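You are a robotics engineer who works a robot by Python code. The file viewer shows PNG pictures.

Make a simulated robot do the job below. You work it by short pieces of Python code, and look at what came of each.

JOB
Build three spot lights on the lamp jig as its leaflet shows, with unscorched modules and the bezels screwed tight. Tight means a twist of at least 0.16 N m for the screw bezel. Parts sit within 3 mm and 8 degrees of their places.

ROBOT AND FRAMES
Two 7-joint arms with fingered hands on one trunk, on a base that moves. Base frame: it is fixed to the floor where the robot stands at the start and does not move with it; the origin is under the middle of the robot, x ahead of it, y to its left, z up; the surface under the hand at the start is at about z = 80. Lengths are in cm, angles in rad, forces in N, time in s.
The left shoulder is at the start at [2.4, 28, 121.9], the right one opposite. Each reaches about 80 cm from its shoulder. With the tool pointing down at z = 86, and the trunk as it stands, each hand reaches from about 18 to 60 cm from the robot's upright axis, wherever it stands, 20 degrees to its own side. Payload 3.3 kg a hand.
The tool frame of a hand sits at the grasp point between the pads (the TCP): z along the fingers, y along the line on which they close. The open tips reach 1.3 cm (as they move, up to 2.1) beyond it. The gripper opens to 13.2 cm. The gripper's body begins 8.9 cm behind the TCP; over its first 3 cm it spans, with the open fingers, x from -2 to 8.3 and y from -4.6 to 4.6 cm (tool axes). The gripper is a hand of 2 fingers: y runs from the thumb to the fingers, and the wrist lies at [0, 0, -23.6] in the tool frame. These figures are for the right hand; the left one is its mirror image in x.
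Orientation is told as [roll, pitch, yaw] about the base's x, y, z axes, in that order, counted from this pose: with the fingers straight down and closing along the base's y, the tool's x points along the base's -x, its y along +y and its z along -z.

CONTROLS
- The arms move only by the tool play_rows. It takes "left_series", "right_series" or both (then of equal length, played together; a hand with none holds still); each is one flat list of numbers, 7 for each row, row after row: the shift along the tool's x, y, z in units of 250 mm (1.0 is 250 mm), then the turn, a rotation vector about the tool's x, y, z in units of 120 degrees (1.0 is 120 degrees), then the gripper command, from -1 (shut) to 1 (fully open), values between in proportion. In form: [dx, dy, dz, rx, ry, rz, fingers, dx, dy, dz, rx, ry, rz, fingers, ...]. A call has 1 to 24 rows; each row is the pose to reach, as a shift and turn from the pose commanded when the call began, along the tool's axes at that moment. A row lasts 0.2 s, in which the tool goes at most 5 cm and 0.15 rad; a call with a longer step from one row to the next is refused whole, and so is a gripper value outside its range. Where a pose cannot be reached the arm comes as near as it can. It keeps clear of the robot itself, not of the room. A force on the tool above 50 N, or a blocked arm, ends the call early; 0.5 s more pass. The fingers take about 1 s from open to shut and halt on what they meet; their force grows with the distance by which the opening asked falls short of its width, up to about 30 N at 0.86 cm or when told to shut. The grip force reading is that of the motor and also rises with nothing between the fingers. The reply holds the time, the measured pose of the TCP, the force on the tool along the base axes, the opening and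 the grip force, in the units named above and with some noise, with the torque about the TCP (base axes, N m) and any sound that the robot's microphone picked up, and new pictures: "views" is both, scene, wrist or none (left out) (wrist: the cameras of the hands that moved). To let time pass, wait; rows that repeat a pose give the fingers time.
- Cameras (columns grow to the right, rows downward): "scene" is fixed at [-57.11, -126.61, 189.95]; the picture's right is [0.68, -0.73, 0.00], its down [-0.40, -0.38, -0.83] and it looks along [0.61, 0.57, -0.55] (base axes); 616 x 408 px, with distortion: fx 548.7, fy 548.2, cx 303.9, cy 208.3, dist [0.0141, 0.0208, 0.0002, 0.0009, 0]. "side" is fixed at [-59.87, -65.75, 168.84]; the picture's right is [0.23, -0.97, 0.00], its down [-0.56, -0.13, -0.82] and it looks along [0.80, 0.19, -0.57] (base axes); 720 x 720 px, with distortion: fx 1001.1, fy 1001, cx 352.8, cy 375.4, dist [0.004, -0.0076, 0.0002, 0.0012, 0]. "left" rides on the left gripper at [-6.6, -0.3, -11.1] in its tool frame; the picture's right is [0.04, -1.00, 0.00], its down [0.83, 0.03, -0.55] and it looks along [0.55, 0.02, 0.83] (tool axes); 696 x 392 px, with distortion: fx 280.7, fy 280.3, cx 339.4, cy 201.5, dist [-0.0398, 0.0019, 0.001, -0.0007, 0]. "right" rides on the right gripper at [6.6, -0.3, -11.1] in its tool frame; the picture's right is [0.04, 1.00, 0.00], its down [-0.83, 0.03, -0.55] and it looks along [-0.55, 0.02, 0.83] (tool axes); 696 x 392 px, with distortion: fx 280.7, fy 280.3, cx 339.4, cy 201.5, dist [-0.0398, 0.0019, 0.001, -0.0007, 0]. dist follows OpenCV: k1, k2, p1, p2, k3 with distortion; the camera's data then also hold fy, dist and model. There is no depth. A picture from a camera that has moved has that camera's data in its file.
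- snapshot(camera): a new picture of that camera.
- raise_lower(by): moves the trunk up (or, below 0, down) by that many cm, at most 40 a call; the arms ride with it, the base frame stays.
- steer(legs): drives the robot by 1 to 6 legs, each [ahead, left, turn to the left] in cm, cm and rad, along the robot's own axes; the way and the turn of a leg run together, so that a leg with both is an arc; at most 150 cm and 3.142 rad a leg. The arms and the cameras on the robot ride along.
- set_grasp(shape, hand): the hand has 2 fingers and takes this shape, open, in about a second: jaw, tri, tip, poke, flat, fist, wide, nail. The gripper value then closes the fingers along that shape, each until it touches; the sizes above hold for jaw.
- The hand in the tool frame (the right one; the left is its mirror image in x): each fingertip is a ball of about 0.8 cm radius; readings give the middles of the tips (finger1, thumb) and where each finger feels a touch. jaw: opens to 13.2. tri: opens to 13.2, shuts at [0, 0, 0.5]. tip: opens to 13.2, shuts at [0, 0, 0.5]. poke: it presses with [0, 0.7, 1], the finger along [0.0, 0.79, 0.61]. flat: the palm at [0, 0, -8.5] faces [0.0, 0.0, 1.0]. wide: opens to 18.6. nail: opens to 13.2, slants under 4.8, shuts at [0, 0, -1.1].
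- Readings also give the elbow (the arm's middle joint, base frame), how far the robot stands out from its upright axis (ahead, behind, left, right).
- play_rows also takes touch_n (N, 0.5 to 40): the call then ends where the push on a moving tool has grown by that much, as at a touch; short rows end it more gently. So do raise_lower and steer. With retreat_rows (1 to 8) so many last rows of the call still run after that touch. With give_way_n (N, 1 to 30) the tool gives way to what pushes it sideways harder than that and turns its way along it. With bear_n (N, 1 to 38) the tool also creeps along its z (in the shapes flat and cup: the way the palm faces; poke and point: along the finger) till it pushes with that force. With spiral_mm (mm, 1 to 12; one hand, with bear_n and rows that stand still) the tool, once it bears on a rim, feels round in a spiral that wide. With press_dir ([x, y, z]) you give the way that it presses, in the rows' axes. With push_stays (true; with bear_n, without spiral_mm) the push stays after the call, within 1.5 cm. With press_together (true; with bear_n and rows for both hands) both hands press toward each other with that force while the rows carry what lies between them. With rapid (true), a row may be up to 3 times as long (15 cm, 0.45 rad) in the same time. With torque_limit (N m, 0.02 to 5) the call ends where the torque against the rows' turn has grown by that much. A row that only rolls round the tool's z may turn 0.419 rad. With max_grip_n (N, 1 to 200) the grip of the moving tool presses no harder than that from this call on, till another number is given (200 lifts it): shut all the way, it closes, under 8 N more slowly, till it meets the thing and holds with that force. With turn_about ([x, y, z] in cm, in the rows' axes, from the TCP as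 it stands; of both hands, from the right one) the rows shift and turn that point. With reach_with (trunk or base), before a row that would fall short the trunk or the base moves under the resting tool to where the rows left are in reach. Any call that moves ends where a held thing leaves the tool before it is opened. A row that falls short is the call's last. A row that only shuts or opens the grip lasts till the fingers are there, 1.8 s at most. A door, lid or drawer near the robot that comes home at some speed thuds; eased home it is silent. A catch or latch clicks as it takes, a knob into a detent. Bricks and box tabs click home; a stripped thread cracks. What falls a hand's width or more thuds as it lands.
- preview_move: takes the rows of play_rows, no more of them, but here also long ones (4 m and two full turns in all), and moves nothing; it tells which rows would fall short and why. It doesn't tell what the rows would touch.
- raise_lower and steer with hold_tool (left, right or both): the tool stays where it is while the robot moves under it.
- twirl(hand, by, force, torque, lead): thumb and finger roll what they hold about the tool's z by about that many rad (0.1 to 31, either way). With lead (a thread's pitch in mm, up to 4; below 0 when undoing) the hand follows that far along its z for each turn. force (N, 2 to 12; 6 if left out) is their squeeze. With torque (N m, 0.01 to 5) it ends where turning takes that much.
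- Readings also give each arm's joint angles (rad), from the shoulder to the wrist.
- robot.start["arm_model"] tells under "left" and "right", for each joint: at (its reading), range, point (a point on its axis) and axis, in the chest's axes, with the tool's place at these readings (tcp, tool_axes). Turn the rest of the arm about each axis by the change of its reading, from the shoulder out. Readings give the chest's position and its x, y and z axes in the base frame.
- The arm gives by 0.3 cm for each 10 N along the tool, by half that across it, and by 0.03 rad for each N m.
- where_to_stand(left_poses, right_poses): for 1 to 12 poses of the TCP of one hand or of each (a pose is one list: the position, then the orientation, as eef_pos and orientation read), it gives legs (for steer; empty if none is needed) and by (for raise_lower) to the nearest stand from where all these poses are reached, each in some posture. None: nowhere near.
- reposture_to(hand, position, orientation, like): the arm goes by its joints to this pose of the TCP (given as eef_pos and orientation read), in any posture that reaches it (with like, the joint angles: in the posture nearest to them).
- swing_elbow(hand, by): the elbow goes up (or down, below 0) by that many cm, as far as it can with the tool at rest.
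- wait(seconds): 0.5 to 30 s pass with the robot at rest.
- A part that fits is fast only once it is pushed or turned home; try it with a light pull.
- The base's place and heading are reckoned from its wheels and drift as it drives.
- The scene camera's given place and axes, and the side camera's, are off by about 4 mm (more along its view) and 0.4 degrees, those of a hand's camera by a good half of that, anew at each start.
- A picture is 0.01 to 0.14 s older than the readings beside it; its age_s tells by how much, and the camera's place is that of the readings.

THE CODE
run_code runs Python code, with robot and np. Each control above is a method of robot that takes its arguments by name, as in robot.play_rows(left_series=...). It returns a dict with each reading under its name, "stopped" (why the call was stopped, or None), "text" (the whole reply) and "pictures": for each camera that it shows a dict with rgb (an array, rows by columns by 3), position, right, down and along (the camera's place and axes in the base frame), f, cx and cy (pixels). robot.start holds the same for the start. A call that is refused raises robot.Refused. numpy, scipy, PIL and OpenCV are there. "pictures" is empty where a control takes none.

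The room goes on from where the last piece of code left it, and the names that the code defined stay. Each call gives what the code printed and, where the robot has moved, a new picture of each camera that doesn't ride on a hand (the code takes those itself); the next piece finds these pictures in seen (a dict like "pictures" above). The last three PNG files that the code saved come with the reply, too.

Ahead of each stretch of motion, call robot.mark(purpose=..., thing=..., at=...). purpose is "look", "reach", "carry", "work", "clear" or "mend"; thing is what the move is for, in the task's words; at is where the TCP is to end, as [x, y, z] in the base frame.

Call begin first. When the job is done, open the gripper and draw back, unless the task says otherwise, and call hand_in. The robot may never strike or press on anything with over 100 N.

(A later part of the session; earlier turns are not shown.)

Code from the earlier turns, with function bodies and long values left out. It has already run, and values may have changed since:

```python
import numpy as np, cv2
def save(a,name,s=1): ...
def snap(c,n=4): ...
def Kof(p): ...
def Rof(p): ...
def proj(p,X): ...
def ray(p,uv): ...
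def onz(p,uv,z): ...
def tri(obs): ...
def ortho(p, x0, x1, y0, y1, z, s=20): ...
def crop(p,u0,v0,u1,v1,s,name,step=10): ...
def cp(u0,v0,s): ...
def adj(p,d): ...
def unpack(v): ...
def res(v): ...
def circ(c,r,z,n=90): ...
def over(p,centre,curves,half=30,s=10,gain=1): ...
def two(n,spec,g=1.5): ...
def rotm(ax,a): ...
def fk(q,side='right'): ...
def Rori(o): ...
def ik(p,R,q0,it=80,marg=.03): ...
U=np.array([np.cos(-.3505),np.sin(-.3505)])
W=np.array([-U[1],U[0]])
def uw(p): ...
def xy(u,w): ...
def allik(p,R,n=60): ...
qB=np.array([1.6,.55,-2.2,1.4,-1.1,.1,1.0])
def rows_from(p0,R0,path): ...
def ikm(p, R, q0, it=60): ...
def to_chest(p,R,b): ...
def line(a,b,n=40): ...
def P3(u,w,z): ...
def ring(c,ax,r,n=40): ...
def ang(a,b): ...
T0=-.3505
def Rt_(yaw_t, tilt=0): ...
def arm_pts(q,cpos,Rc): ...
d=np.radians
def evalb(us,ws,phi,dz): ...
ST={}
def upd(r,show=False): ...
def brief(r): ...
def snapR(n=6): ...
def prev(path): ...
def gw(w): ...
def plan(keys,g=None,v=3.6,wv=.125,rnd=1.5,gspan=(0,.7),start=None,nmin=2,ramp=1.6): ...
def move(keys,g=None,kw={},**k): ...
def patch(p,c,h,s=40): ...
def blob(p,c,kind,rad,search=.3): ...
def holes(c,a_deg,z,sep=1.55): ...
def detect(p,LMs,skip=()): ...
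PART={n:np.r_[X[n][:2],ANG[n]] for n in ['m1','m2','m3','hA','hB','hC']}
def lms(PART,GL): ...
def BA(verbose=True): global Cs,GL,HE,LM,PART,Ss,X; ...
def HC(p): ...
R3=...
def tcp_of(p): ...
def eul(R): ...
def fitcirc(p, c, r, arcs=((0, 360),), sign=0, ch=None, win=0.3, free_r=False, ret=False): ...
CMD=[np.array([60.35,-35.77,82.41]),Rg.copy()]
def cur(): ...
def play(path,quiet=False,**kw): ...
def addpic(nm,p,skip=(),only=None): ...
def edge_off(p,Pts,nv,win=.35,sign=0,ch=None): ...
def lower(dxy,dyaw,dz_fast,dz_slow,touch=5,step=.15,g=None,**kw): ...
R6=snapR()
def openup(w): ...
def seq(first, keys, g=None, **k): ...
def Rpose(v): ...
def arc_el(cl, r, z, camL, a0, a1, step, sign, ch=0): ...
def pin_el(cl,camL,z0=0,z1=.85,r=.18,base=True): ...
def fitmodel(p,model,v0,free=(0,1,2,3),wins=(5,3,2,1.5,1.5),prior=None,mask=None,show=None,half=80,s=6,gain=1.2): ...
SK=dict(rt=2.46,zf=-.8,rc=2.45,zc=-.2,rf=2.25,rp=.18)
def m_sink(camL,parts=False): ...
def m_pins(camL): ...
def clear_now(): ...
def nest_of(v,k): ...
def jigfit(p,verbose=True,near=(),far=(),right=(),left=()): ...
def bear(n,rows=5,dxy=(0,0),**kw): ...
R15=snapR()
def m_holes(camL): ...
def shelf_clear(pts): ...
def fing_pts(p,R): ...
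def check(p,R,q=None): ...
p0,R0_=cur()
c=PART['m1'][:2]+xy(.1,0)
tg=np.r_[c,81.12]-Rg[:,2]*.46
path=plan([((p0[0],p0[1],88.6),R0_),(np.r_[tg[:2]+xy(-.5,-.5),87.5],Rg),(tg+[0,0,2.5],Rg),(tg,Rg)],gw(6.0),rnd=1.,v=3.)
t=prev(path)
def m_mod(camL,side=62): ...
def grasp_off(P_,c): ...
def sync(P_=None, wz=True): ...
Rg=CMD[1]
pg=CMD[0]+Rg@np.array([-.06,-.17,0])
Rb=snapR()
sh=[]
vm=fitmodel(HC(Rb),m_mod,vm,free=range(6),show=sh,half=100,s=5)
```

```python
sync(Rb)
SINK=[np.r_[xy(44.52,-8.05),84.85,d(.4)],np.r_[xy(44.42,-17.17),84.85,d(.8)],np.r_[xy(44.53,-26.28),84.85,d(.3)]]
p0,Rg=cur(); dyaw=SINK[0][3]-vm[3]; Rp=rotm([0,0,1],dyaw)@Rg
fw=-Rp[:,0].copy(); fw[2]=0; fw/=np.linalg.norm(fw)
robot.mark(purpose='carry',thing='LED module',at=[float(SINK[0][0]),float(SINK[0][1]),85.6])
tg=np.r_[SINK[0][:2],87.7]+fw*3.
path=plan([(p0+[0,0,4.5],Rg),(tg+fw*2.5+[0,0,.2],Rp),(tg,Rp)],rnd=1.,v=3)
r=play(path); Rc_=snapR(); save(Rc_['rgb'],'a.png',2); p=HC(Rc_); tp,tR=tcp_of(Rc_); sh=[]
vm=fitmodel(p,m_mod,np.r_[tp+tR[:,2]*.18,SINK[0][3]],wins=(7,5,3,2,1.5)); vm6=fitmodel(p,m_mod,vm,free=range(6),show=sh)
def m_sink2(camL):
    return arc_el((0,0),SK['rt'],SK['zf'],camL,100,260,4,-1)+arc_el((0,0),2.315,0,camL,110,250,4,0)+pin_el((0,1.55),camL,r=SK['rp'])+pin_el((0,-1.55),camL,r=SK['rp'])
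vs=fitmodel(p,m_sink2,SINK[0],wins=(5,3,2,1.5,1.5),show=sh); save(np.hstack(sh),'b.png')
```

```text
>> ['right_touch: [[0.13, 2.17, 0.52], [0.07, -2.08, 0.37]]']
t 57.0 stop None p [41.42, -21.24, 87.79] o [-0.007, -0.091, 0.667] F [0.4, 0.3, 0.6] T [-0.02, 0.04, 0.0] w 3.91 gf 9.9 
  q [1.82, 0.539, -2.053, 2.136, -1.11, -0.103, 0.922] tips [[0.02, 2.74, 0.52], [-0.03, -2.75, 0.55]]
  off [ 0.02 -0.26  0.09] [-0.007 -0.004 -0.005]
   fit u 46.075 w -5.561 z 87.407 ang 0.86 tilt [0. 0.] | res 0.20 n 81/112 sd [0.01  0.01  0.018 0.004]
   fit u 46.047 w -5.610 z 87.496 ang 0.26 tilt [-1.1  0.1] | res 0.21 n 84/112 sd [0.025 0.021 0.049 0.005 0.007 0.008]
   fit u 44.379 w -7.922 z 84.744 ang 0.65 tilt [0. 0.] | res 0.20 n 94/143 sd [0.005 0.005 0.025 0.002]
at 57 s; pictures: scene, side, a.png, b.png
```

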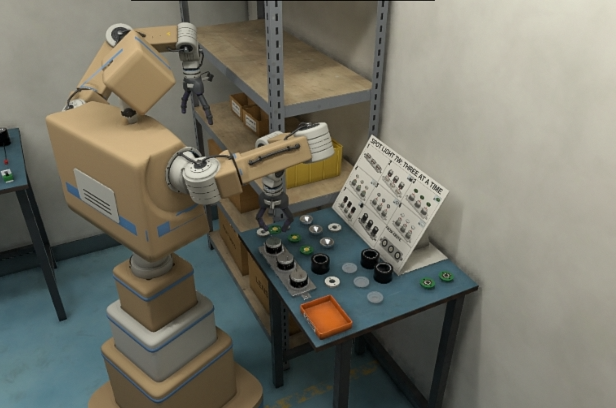

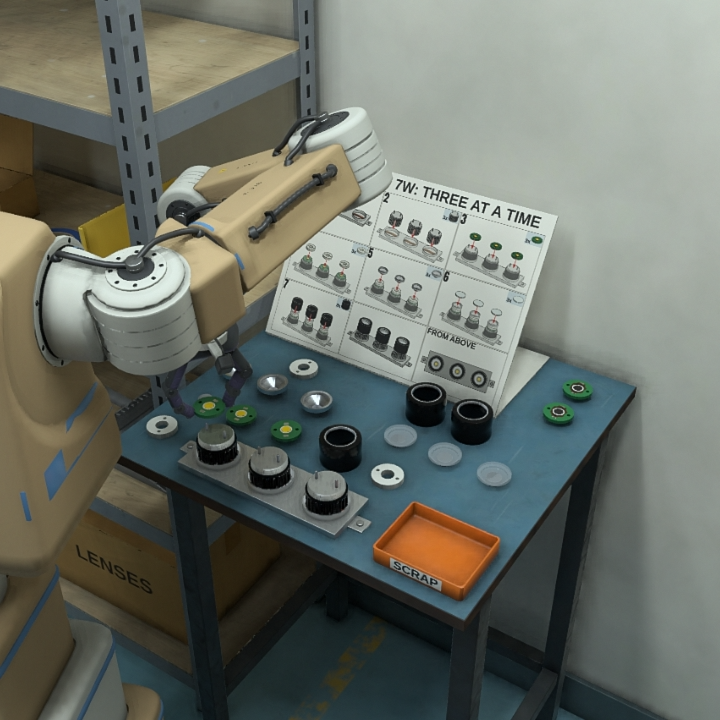

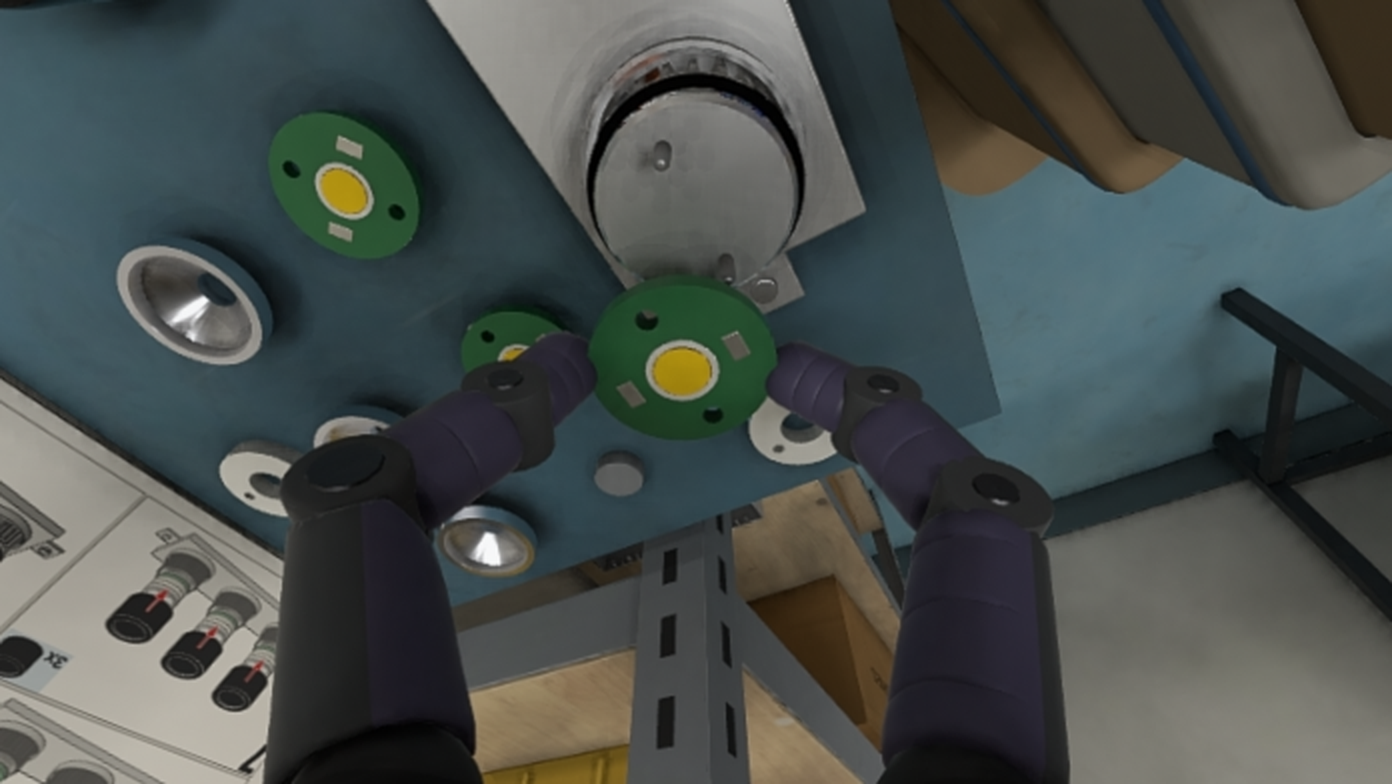

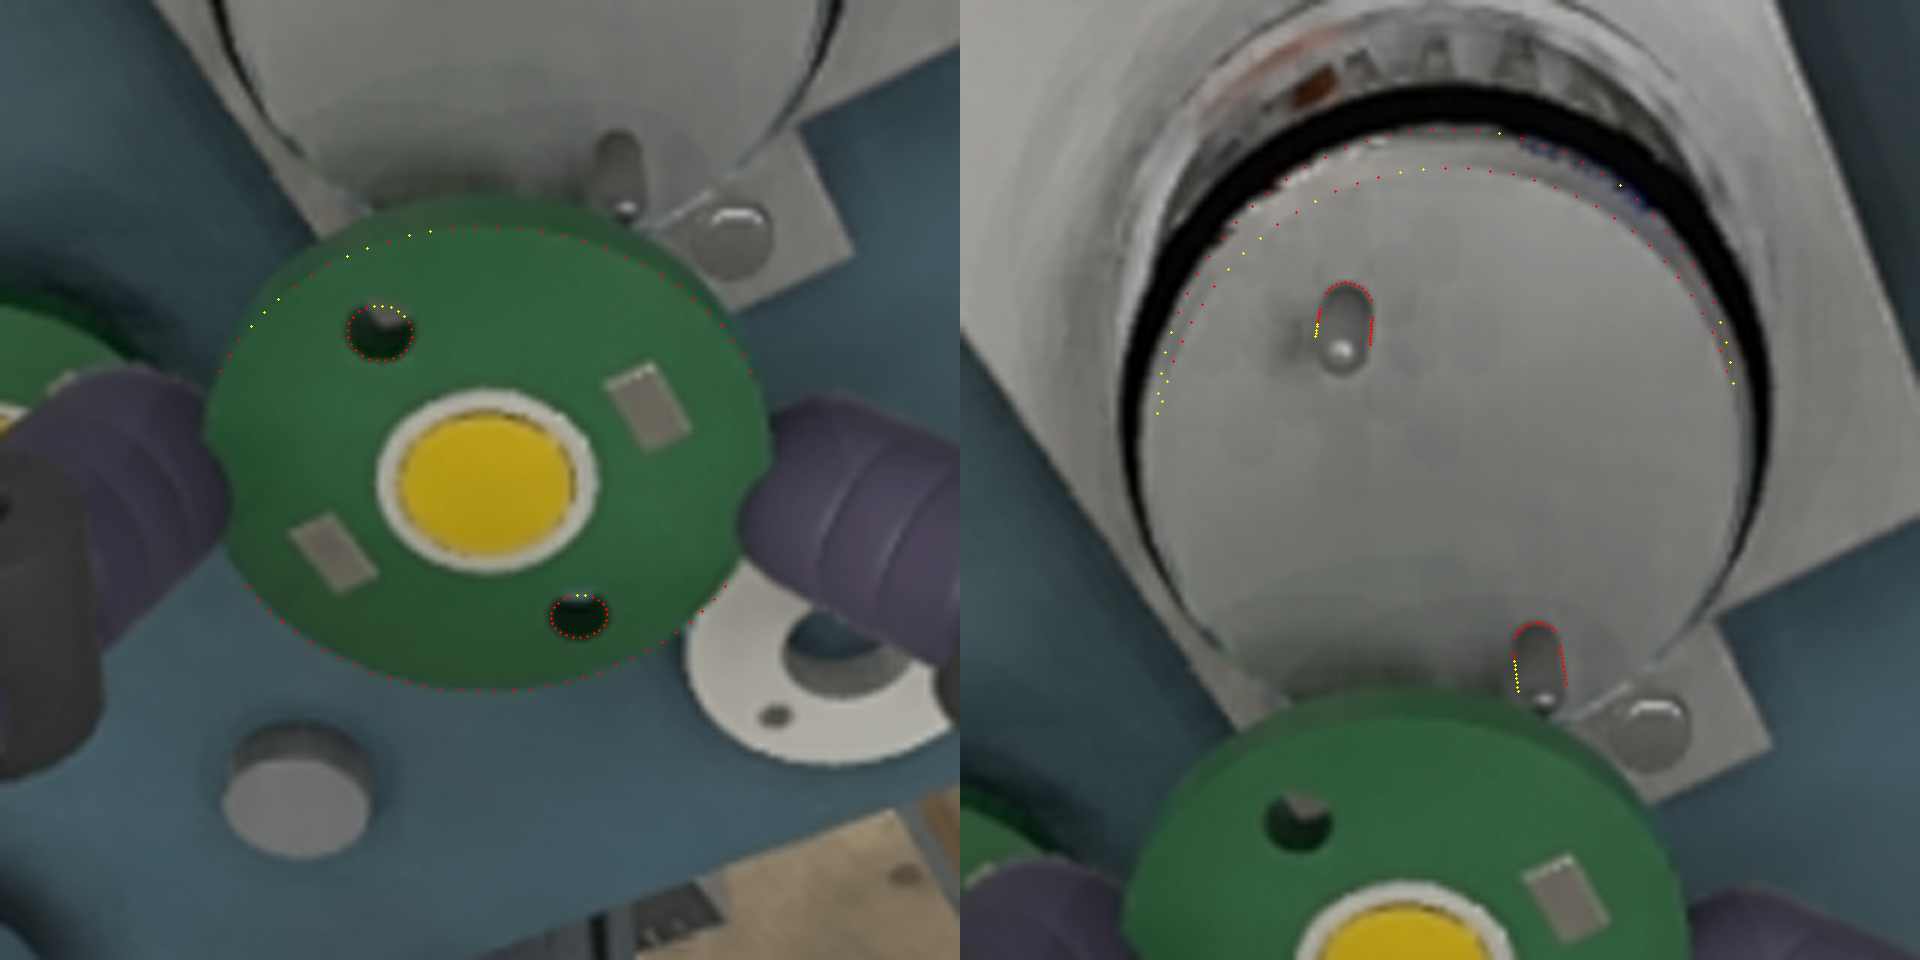

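```python
def m_holes(camL,ch=2):
    E=[]
    for s in (1,-1): E+=arc_el((0,1.55*s),.235,0,camL,0,345,15,1,ch)
    return E
def m_mod(camL,side=60):
    return arc_el((0,0),2.195,0,camL,-side,side,4,-1,2)+arc_el((0,0),2.195,0,camL,180-side,180+side,4,-1,2)+m_holes(camL)
def incam(p,v): return (Rof(p)@(v[:3]-p['position'])).round(3)
sh=[]
for P_ in (Rb,Rc_):
    p=HC(P_); tp,tR=tcp_of(P_); a0=eul(tR)[2]-T0-d(58)
    vm=fitmodel(p,m_mod,np.r_[tp+tR[:,2]*.18,a0],wins=(7,5,3,2,1.5)); vm6=fitmodel(p,m_mod,vm,free=range(6)); print(incam(p,vm),incam(p,vm6),np.degrees(vm[3]-eul(tR)[2]+T0))
v=jigfit(p,near=np.arange(5,12.6,.5),far=np.arange(4,12.6,.5),left=[-3.7,-3.3,-2.9,-2.5,-2.1,-1.7]); print(uw(nest_of(v,0)),v[3]+3.82)
vs=fitmodel(p,m_pins,SINK[0],wins=(4,3,2,1.5,1.2),show=sh)
def m_collar(camL): return arc_el((0,0),2.6,SK['zf'],camL,70,290,4,1)
vc=fitmodel(p,m_collar,vs,free=(0,1,2),wins=(3,2,1.5),show=sh)
for P_,v0_ in [(R6,np.r_[xy(44.56,-26.29),84.84,0]),(R15,np.r_[xy(44.57,-8),84.8,0]),(R3,np.r_[60.62,-35.6,83.8,d(35)])]:
    a=fitmodel(HC(P_),m_sink,v0_); b=fitmodel(HC(P_),m_collar,a,free=(0,1,2),wins=(3,2,1.5))
save(np.hstack(sh),'b.png')
```

```text
fit u 54.267 w 2.425 z 81.386 ang -13.00 tilt [0. 0.] | res 0.18 n 71/110 sd [0.012 0.007 0.017 0.005]
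   fit u 54.249 w 2.409 z 81.425 ang -13.17 tilt [-0.4  0.2] | res 0.18 n 76/110 sd [0.026 0.014 0.044 0.005 0.006 0.008]
[ 0.055 -0.762 13.003] [ 0.056 -0.756 12.957] -57.77782588763891
   fit u 46.066 w -5.574 z 87.404 ang 0.54 tilt [0. 0.] | res 0.20 n 71/110 sd [0.012 0.01  0.02  0.004]
   fit u 46.010 w -5.661 z 87.558 ang 0.07 tilt [-1.5 -0.1] | res 0.19 n 79/110 sd [0.025 0.021 0.05  0.004 0.007 0.008]
[ 0.051 -0.781 13.06 ] [ 0.056 -0.766 12.876] -57.83181119502084
jig u 44.39 w -17.07 ang 0.12 z 81.00  res 0.005
[44.37074667 -8.07056261] 84.81622376228358
   fit u 44.385 w -7.907 z 84.703 ang 0.66 tilt [0. 0.] | res 0.10 n 52/66 sd [0.01  0.009 0.039 0.002]
   fit u 44.280 w -8.126 z 85.455 ang 0.66 tilt [0. 0.] | res 0.10 n 52/56 sd [0.004 0.004 0.022]
   fit u 44.559 w -26.290 z 84.843 ang 0.31 tilt [0. 0.] | res 0.20 n 126/135 sd [0.006 0.003 0.01  0.004]
   fit u 44.246 w -26.308 z 85.413 ang 0.31 tilt [0. 0.] | res 0.10 n 53/56 sd [0.006 0.003 0.015]
   fit u 44.574 w -7.989 z 84.794 ang 0.57 tilt [0. 0.] | res 0.11 n 107/135 sd [0.01  0.005 0.01  0.003]
   fit u 44.262 w -8.314 z 85.249 ang 0.57 tilt [0. 0.] | res 0.15 n 36/56 sd [0.011 0.007 0.018]
   fit u 69.114 w -12.665 z 83.909 ang 35.00 tilt [0. 0.] | res 0.20 n 126/135 sd [0.007 0.004 0.011 0.004]
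   fit u 68.838 w -12.886 z 84.503 ang 35.00 tilt [0. 0.] | res 0.08 n 51/56 sd [0.007 0.004 0.019]
at 57 s; pictures: b.png
```

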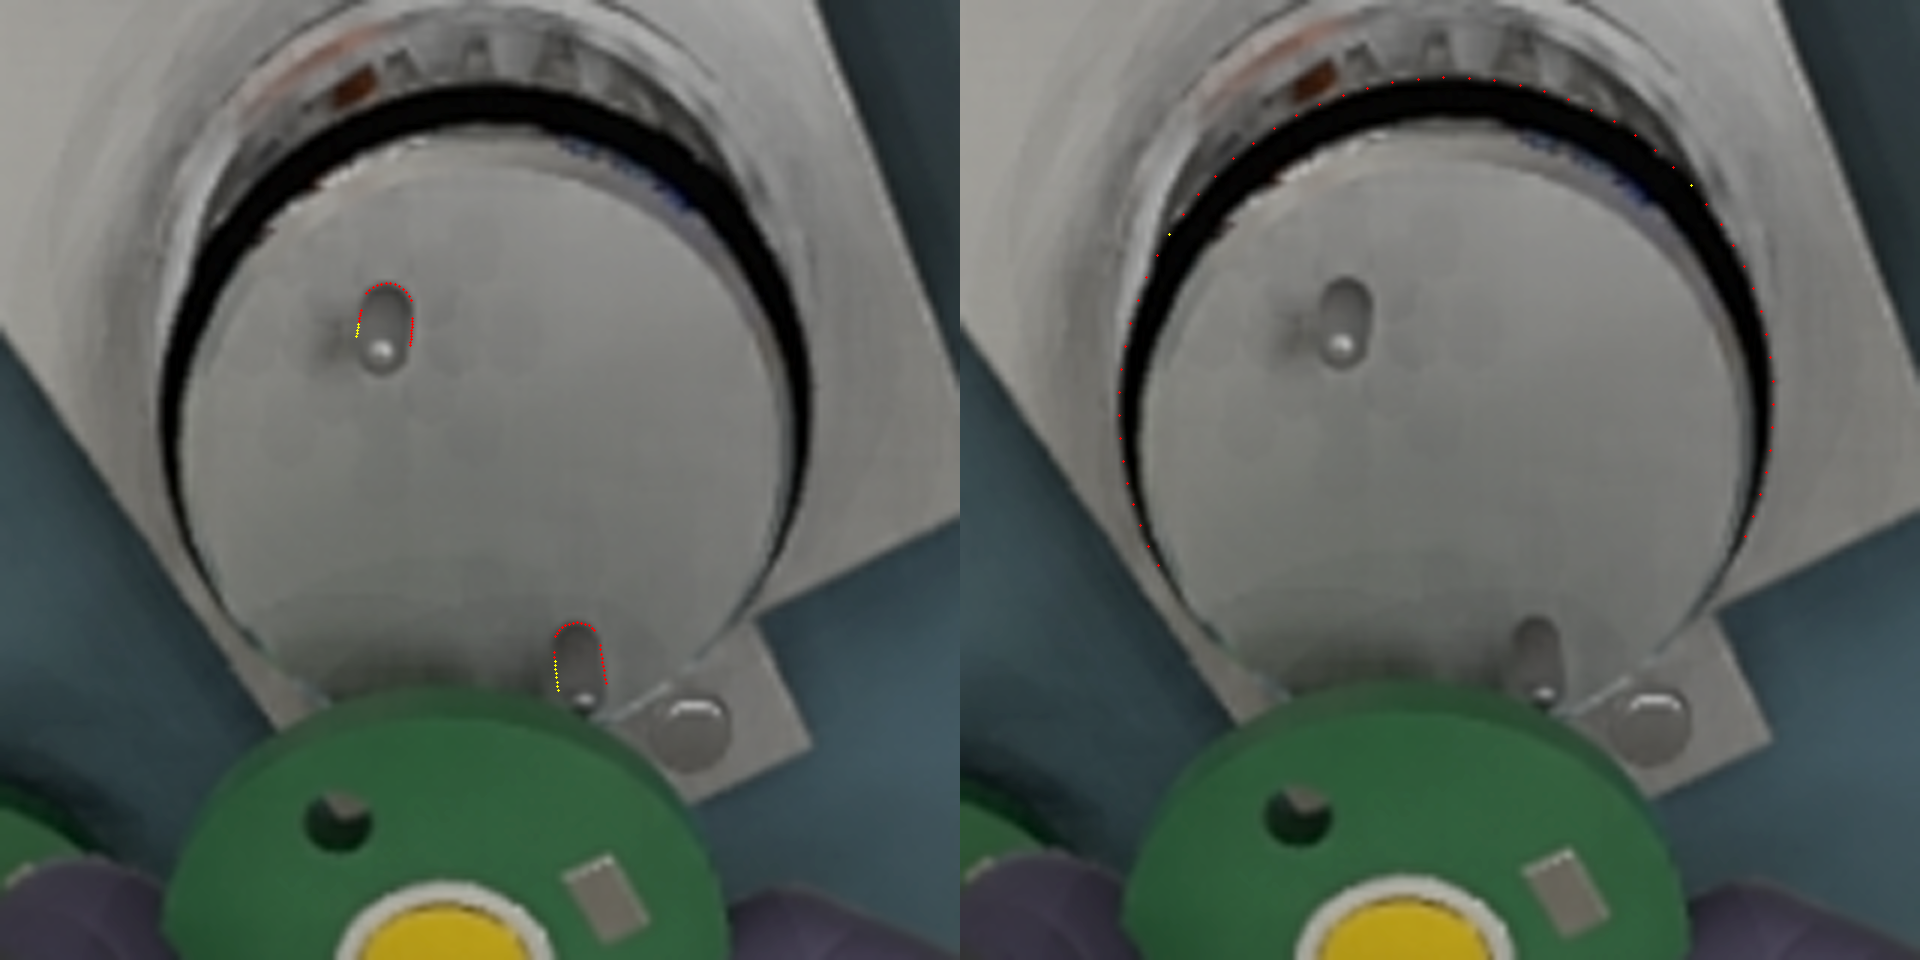

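```python
def m_collar(camL,a=80): return arc_el((0,0),2.745,SK['zf'],camL,a,360-a,4,1)
def m_mod(camL,side=60):
    E=arc_el((0,0),2.19,0,camL,-side,side,4,-1,2)+arc_el((0,0),2.2,0,camL,180-side,180+side,4,-1,2)
    for s in (1,-1): E+=arc_el((0,1.55*s),.235,0,camL,-130,130,13,1,0)
    return E+arc_el((0,0),.855,.05,camL,0,350,10,-1,1)
p0,Rp=cur(); dl=np.r_[xy(-1.675,-2.335),-.65]
r=play(plan([(p0+dl*[.8,.8,.4],Rp),(p0+dl,rotm([0,0,1],d(.1))@Rp)],v=1.3,rnd=.3))
Rd=snapR(); p=HC(Rd); tp,tR=tcp_of(Rd); sh=[]
vm=fitmodel(p,m_mod,np.r_[tp+tR[:,2]*.18,SINK[0][3]],wins=(7,5,3,2,1.5),show=sh,half=100,s=5); print(incam(p,vm))
vm6=fitmodel(p,m_mod,vm,free=range(6))
vc=fitmodel(p,lambda c:m_collar(c,95),SINK[0],free=(0,1,2),wins=(6,4,3,2,1.5),show=sh,half=100,s=5)
v=jigfit(p,near=np.arange(5,12.6,.5),far=np.arange(3,8.6,.5),left=[-3.7,-3.3,-2.9,-2.5]); print(uw(nest_of(v,0)),v[3]+3.82)
print('sink-module',uw(vc[:3]-vm[:3]),vm[2]-.5-vc[2])
save(np.hstack(sh),'b.png')
```

```text
>> ['right_touch: [[0.09, 2.24, 0.53], [0.07, -2.07, 0.43]]']
t 58.3 stop None p [39.08, -22.83, 87.18] o [-0.005, -0.09, 0.669] F [0.3, 0.1, -0.1] T [0.01, 0.02, -0.01] w 3.91 gf 9.7 
  q [1.826, 0.593, -2.093, 2.246, -1.098, -0.166, 0.958] tips [[0.02, 2.74, 0.52], [-0.03, -2.75, 0.55]]
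  off [ 0.06 -0.23  0.13] [-0.005 -0.003 -0.005]
   fit u 44.404 w -8.030 z 86.871 ang 0.42 tilt [0. 0.] | res 0.20 n 104/140 sd [0.013 0.011 0.021 0.004]
[ 0.055 -0.778 13.026]
   fit u 44.413 w -8.012 z 86.843 ang 0.47 tilt [ 0.  -0.6] | res 0.13 n 102/140 sd [0.025 0.021 0.048 0.004 0.007 0.007]
   fit u 44.480 w -7.922 z 84.704 ang 0.40 tilt [0. 0.] | res 0.07 n 36/43 sd [0.011 0.01  0.044]
jig u 44.48 w -17.11 ang 0.19 z 81.04  res 0.002
[44.44608871 -8.11104838] 84.85881703055396
sink-module [0.07672972 0.10760574] 1.6665723881585564
at 58 s; pictures: scene, side, b.png
```

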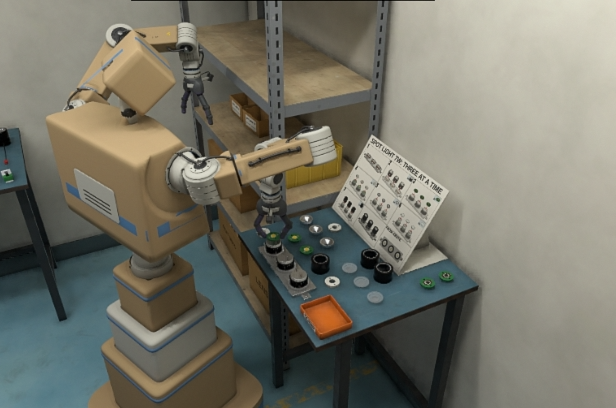

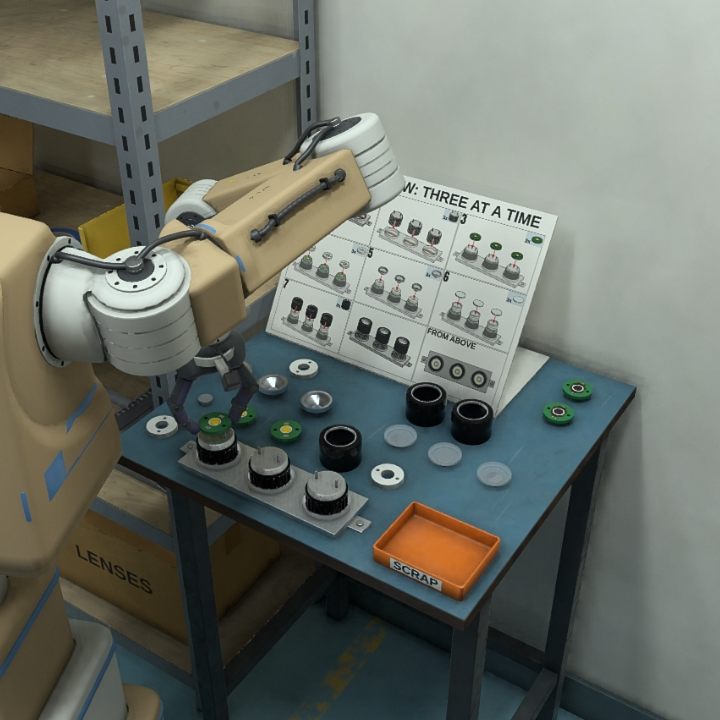

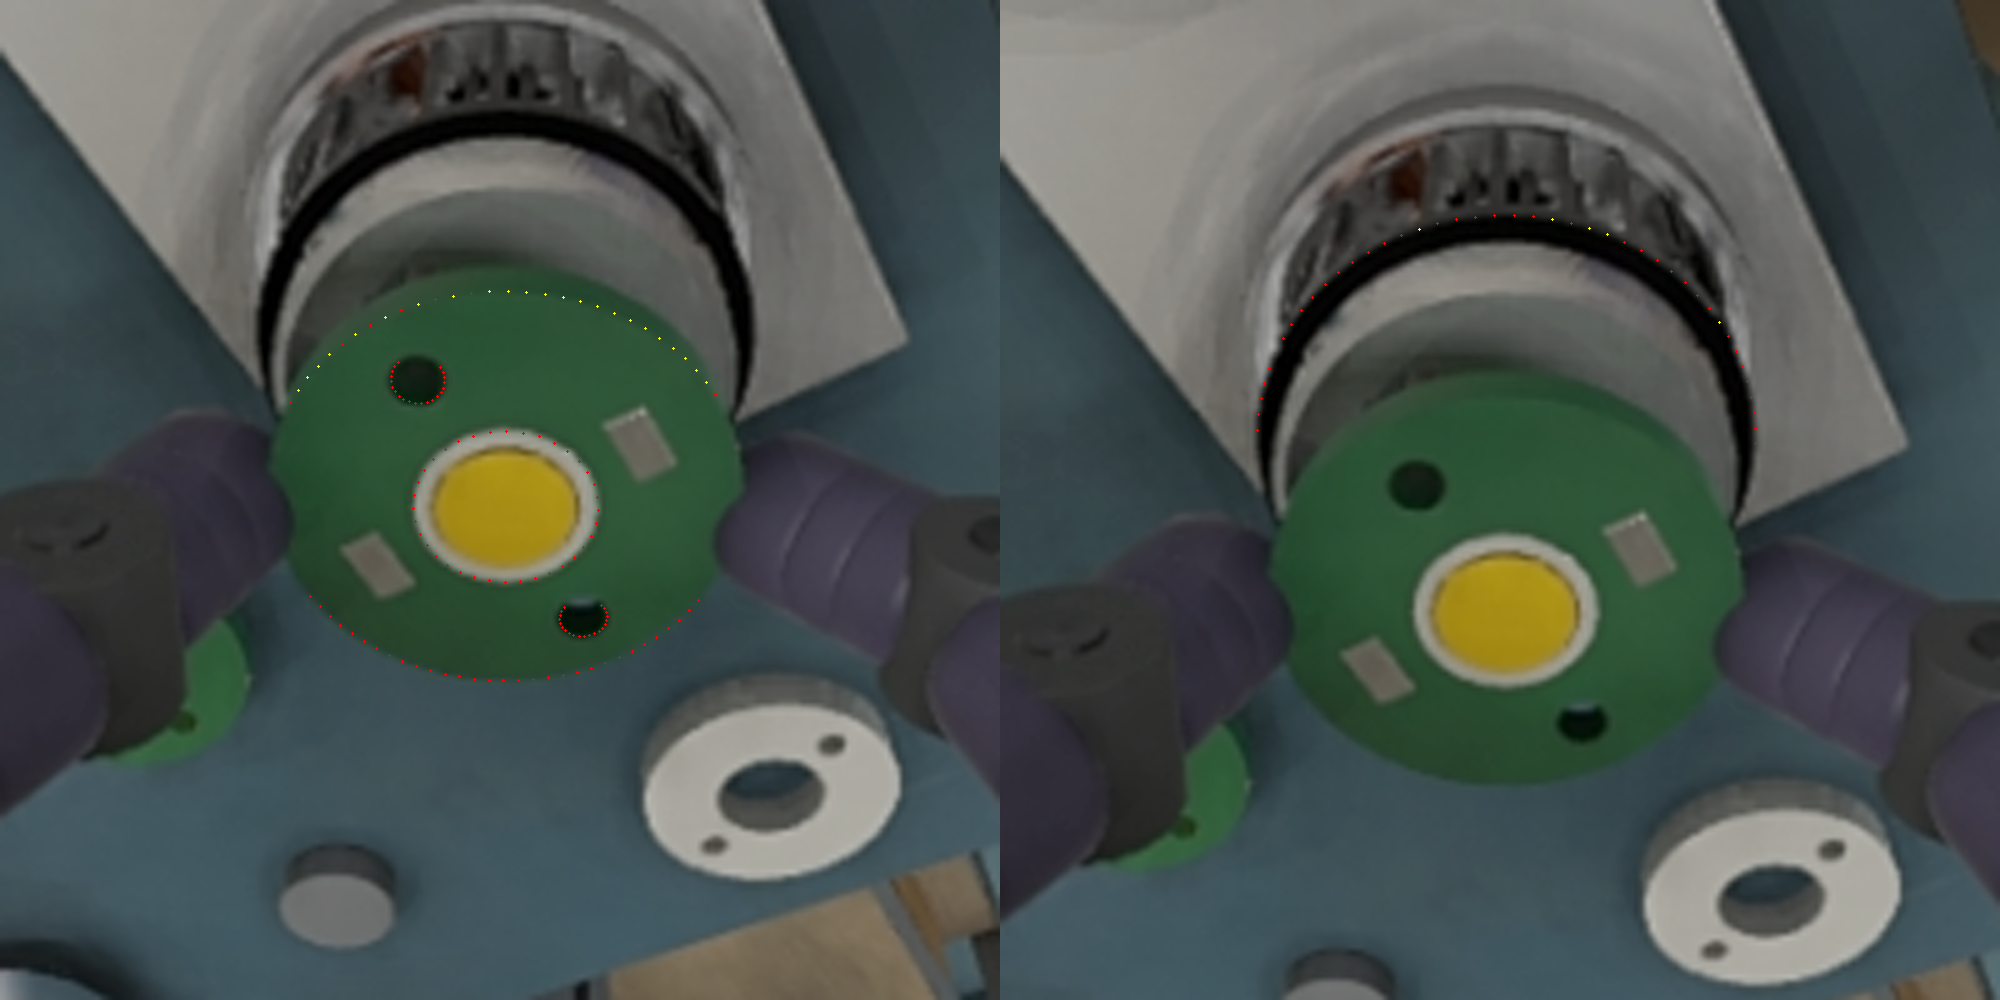

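```python
r=lower(xy(.065,.09),0,.25,1.6,touch=3.5,step=.13)
Re=snapR(); p=HC(Re); tp,tR=tcp_of(Re); sh=[]
vm=fitmodel(p,m_mod,np.r_[tp+tR[:,2]*.18,SINK[0][3]],wins=(7,5,3,2,1.5)); print(incam(p,vm))
vm6=fitmodel(p,m_mod,vm,free=range(6),show=sh,half=100,s=6)
vc=fitmodel(p,lambda c:m_collar(c,100),SINK[0],free=(0,1,2),wins=(6,4,3,2,1.5))
print('sink-module',uw(vc[:3]-vm[:3]),vm[2]-.5-vc[2])
save(np.hstack(sh),'b.png')
```

```text
>> ['right_touch: [[0.06, 2.36, 0.53], [0.08, -2.07, 0.5]]', "stopped in row 15 (right hand): the force on the tool changed by as much as was asked; the commanded pose now lies on the row's line, as far along as the tool got"]
t 61.7 stop stopped in row 15 (right hand): the force on the tool changed by as much as was asked; the commanded pose now lies on the row's line, as far along as the tool got p [39.06, -22.73, 85.64] o [-0.006, -0.091, 0.668] F [0.0, -0.8, 2.3] T [-0.01, 0.01, 0.01] w 3.82 gf 10.4 
  q [1.777, 0.586, -2.105, 2.215, -1.082, -0.206, 0.932] tips [[0.0, 2.69, 0.54], [-0.04, -2.52, 0.47]]
  off [0. 0. 0.] [ 0. -0. -0.]
   fit u 44.414 w -7.977 z 85.405 ang 0.25 tilt [0. 0.] | res 0.19 n 84/140 sd [0.013 0.011 0.022 0.005]
[ 0.054 -0.794 13.02 ]
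   fit u 44.426 w -7.958 z 85.370 ang 0.35 tilt [ 0.1 -0.7] | res 0.18 n 84/140 sd [0.024 0.02  0.045 0.005 0.007 0.008]
   fit u 44.469 w -7.970 z 84.797 ang 0.40 tilt [0. 0.] | res 0.11 n 36/41 sd [0.012 0.01  0.042]
sink-module [0.05464189 0.0072256 ] 0.10793692206377159
at 62 s; pictures: scene, side, b.png
```

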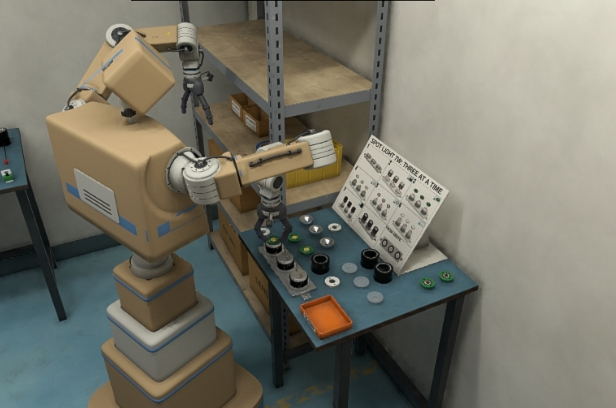

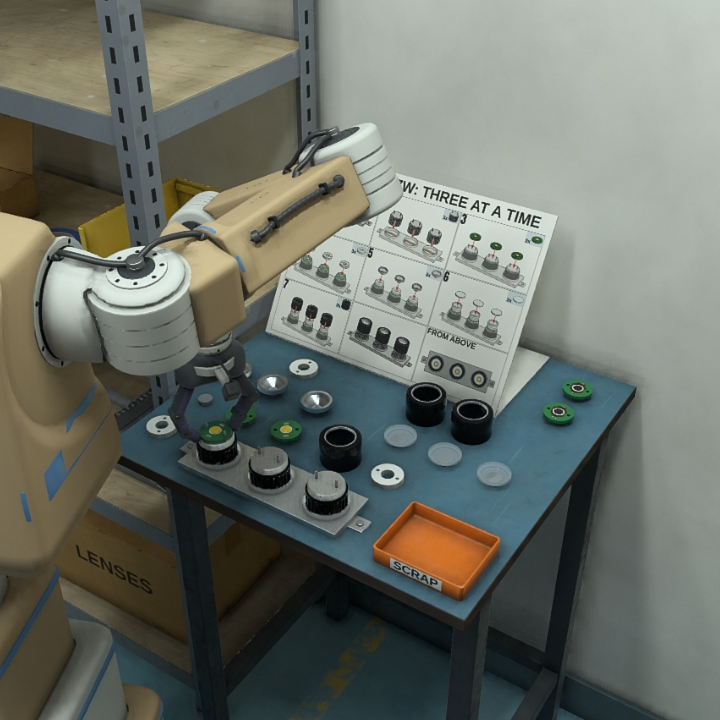

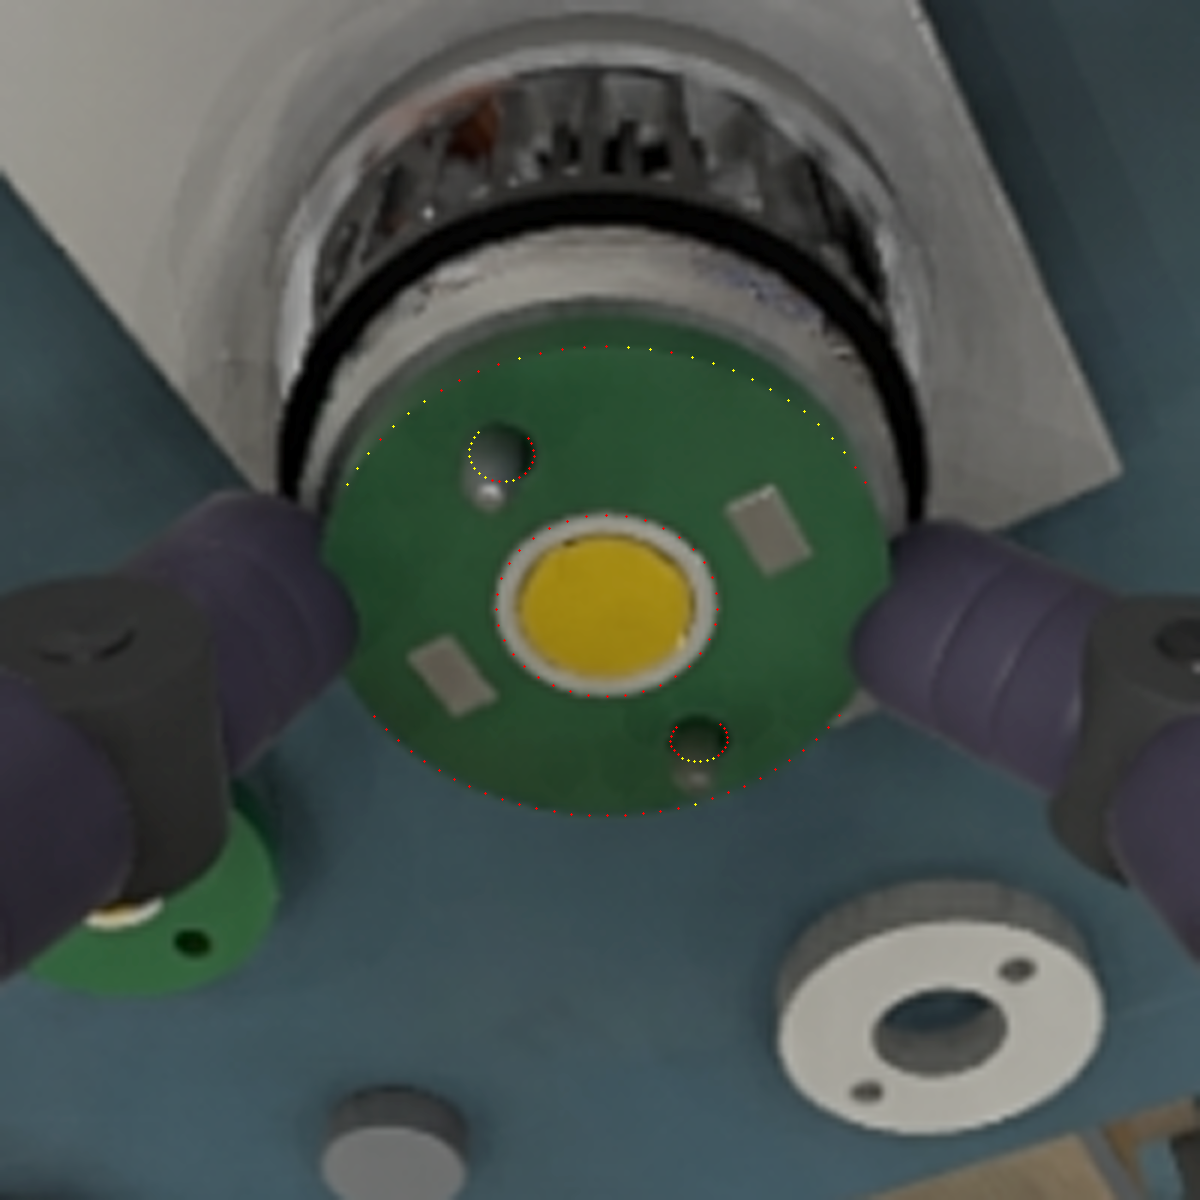

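```python
def release(thing,w,zup):
    p0,R0_=cur(); robot.mark(purpose='clear',thing=thing,at=[float(p0[0]),float(p0[1]),zup])
    r=play([(p0,R0_,gw(w))]); sync(); return r
def reach(thing,c,ztcp,Rg,w,zup,via=(),zin=None,above=2.5):
    p0,R0_=cur(); tg=np.r_[c[:2],ztcp]; tg[:2]-=Rg[:2,2]*.46
    robot.mark(purpose='reach',thing=thing,at=[float(v) for v in tg])
    zin=zup-1 if zin is None else zin
    hv=tg[:2]-p0[:2]; hv=hv/np.linalg.norm(hv)
    path=plan([((p0[0],p0[1],zup),R0_)]+list(via)+[(np.r_[tg[:2]-hv*.7,zin],Rg),(tg+[0,0,above],Rg),(tg,Rg)],gw(w),rnd=1.,v=3.2)
    t=prev(path)
    if not t.startswith('every'): raise Exception(t)
    r=play(path); print('clear',clear_now()); return snapR()
def grip(P_,cmid,wpre,force=10,dzmax=.3):
    off=grasp_off(P_,cmid); tR=tcp_of(P_)[1]; dl=tR@off; print('grasp offset (tool)',off.round(2))
    assert np.linalg.norm(dl)<.7
    dl[2]=np.clip(dl[2],-dzmax,dzmax); p0,Rg=cur(); pg=p0+dl
    rows=[(pg,Rg,gw(wpre))] if np.linalg.norm(dl)>.06 else []
    if not rows: pg=p0
    r=play(rows+[(pg,Rg,-1)],max_grip_n=force); P2=snapR(); sync(P2); return P2
def carry(thing,k,vheld,zhov,off=3.,zlift=4.5,via=(),yaw=None):
    p0,Rg=cur(); dyaw=SINK[k][3]-vheld[3] if yaw is None else yaw; Rp=rotm([0,0,1],dyaw)@Rg
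    fw=-Rp[:,0].copy(); fw[2]=0; fw/=np.linalg.norm(fw)
    robot.mark(purpose='carry',thing=thing,at=[float(SINK[k][0]),float(SINK[k][1]),zhov-2.1])
    tg=np.r_[SINK[k][:2],zhov]+fw*off
    back=np.r_[p0[:2]-tg[:2],0]; back/=np.linalg.norm(back)
    path=plan([(p0+[0,0,zlift],Rg)]+list(via)+[(tg+back*2.5+[0,0,.4],Rp),(tg,Rp)],rnd=1.,v=3.2)
    t=prev(path)
    if not t.startswith('every'): raise Exception(t)
    r=play(path); return snapR()
release('LED module',5.9,88.5)
c=PART['m2'][:2]+xy(.08,0)
Ra=reach('LED module',c,81.68,Rt_(d(11.4)),6.0,88.6,zin=86.5); sh=[]
vm=fitmodel(HC(Ra),m_mod,np.r_[c,81.3,d(PART['m2'][2])],wins=(7,5,3,2,1.5),show=sh); save(Ra['rgb'],'a.png',2)
print(grasp_off(Ra,vm[:3]-[0,0,.25]))
```

```text
>> ['right_mean force: [0.36, 0.08, 0.99]']
t 62.6 stop None p [39.16, -22.58, 85.58] o [-0.006, -0.09, 0.668] F [0.5, 0.9, -0.9] T [0.05, 0.0, 0.02] w 5.97 gf 0.0 
  q [1.775, 0.583, -2.105, 2.211, -1.08, -0.206, 0.932] tips [[0.06, 3.76, 0.55], [0.0, -3.83, 0.48]]
  off [ 0.1   0.15 -0.06] [ 0.     0.001 -0.   ]
t 65.2 stop None p [48.5, -23.17, 81.57] o [0.0, 0.002, -0.146] F [0.9, 0.5, -0.4] T [0.04, 0.02, 0.04] w 5.92 gf 0.0 
  q [1.627, 0.442, -2.07, 1.588, -1.086, 0.023, 1.34] tips [[0.06, 3.76, 0.55], [0.0, -3.83, 0.48]]
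  off [ 0.13 -0.17 -0.11] [0.    0.002 0.006]
clear 9.4
   fit u 53.569 w -4.876 z 81.274 ang 11.30 tilt [0. 0.] | res 0.20 n 127/140 sd [0.01  0.003 0.016 0.004]
[-0.13661841  0.02672189  0.12000092]
at 65 s; pictures: scene, side, a.png
```

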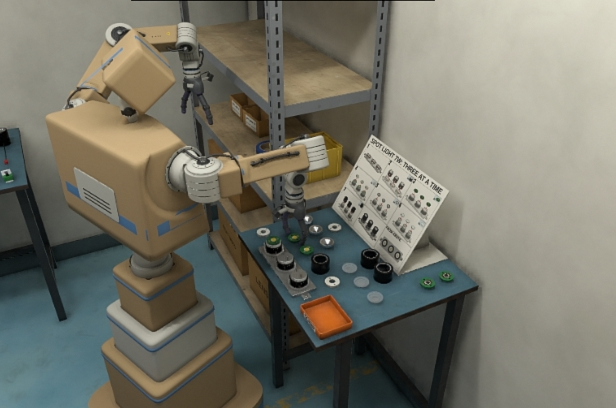

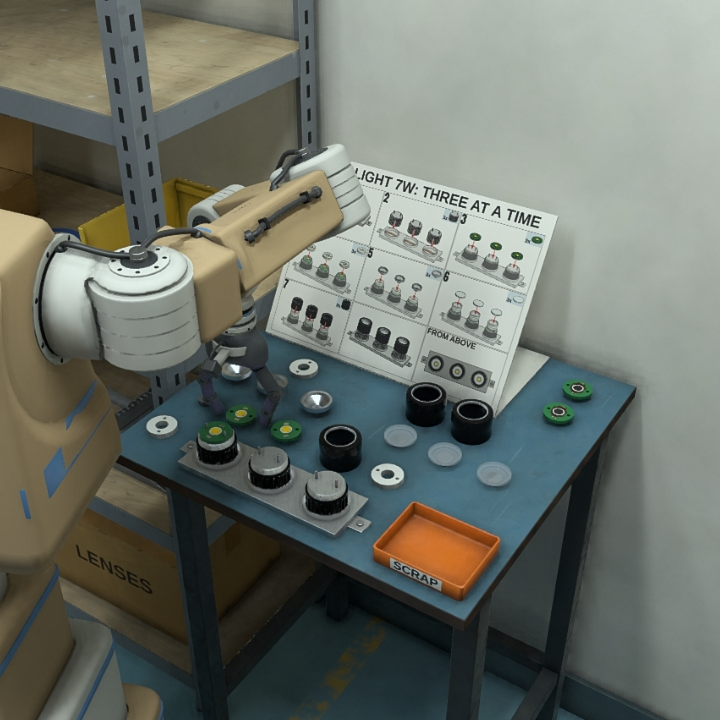

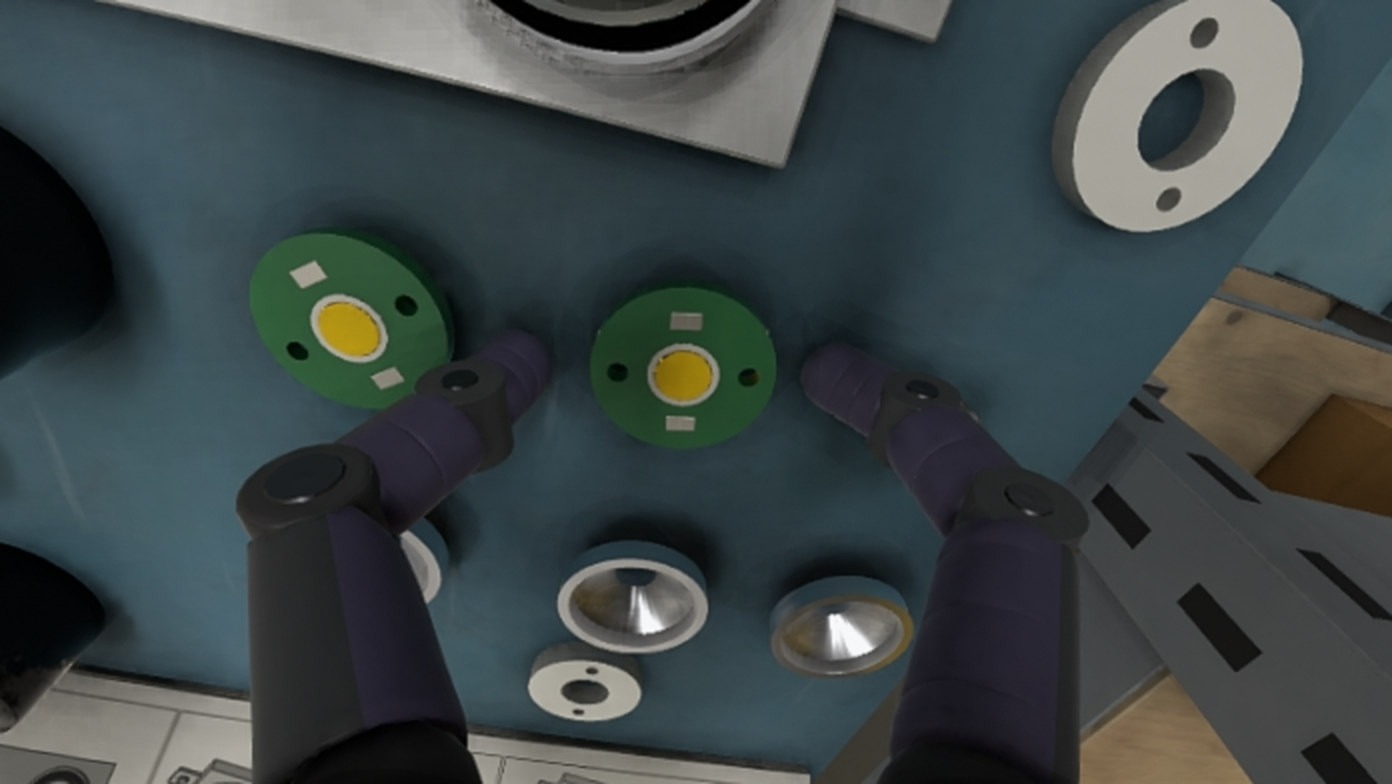

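```python
def look_mod(P_,k,a0=None,show=None):
    p=HC(P_); tp,tR=tcp_of(P_)
    vm=fitmodel(p,m_mod,np.r_[tp+tR[:,2]*.25,SINK[k][3] if a0 is None else a0],wins=(7,5,3,2,1.5),show=show); print('   in cam',incam(p,vm)); return vm
def m_sinkP(camL): return m_pins(camL)+m_collar(camL,80)
Rb=grip(Ra,vm[:3]-[0,0,.17],5.3)
vm=look_mod(Rb,1,vm[3])
if 3.7<ST['right_grip_width']<4.2:
    Rc_=carry('LED module',1,vm,87.7); sh=[]
    vm=look_mod(Rc_,1,show=sh); p=HC(Rc_)
    vs=fitmodel(p,m_pins,SINK[1],wins=(6,4,3,2,1.5,1.2)); vc=fitmodel(p,m_collar,vs,free=(0,1,2),wins=(4,3,2,1.5)); vs=fitmodel(p,m_sinkP,vs,wins=(3,2,1.5,1.2),show=sh)
    print('sink-module',uw(vs[:3]-vm[:3]),vm[2]-.5-vs[2],np.degrees(vs[3]-vm[3])); save(np.hstack(sh),'b.png'); save(Rc_['rgb'],'a.png',2)
```

```text
grasp offset (tool) [-0.14  0.03  0.04]
  >> ['right_touch: [[0.1, 2.19, 0.44], [0.12, -2.15, 0.43]]']
t 66.8 stop None p [48.47, -23.13, 81.47] o [0.0, 0.0, -0.146] F [0.7, 0.1, 0.2] T [0.01, 0.03, -0.01] w 3.96 gf 10.4 
  q [1.625, 0.44, -2.07, 1.583, -1.084, 0.023, 1.337] tips [[-0.04, 2.63, 0.51], [-0.01, -2.76, 0.42]]
  off [-0.04 -0.13 -0.17] [0.    0.    0.006]
   fit u 53.318 w -5.097 z 81.264 ang 11.28 tilt [0. 0.] | res 0.20 n 126/140 sd [0.01  0.003 0.016 0.004]
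   in cam [-0.041 -0.805 13.016]
  >> ['right_touch: [[0.1, 2.24, 0.53], [0.07, -2.2, 0.51]]']
t 69.5 stop None p [38.74, -32.28, 87.87] o [-0.003, 0.002, -0.329] F [0.3, 0.9, -0.9] T [-0.02, 0.01, 0.02] w 3.95 gf 9.7 
  q [1.859, 0.895, -2.08, 2.211, -1.236, -0.044, 1.644] tips [[-0.04, 2.63, 0.51], [0.06, -2.84, 0.4]]
  off [0.08 0.08 0.17] [-0.003  0.002  0.005]
   fit u 47.327 w -17.002 z 87.742 ang 1.01 tilt [0. 0.] | res 0.20 n 106/140 sd [0.01  0.004 0.018 0.004]
   in cam [-0.023 -0.809 13.004]
   fit u 44.531 w -17.076 z 84.806 ang 0.54 tilt [0. 0.] | res 0.09 n 66/66 sd [0.007 0.004 0.032 0.003]
   fit u 44.529 w -17.083 z 84.791 ang 0.54 tilt [0. 0.] | res 0.11 n 40/51 sd [0.006 0.004 0.031]
   fit u 44.533 w -17.079 z 84.795 ang 0.60 tilt [0. 0.] | res 0.10 n 108/117 sd [0.004 0.003 0.019 0.003]
sink-module [-2.79431352 -0.07678412] 2.4470323710441306 -0.4128595249977984
at 70 s; pictures: scene, side, b.png, a.png
```

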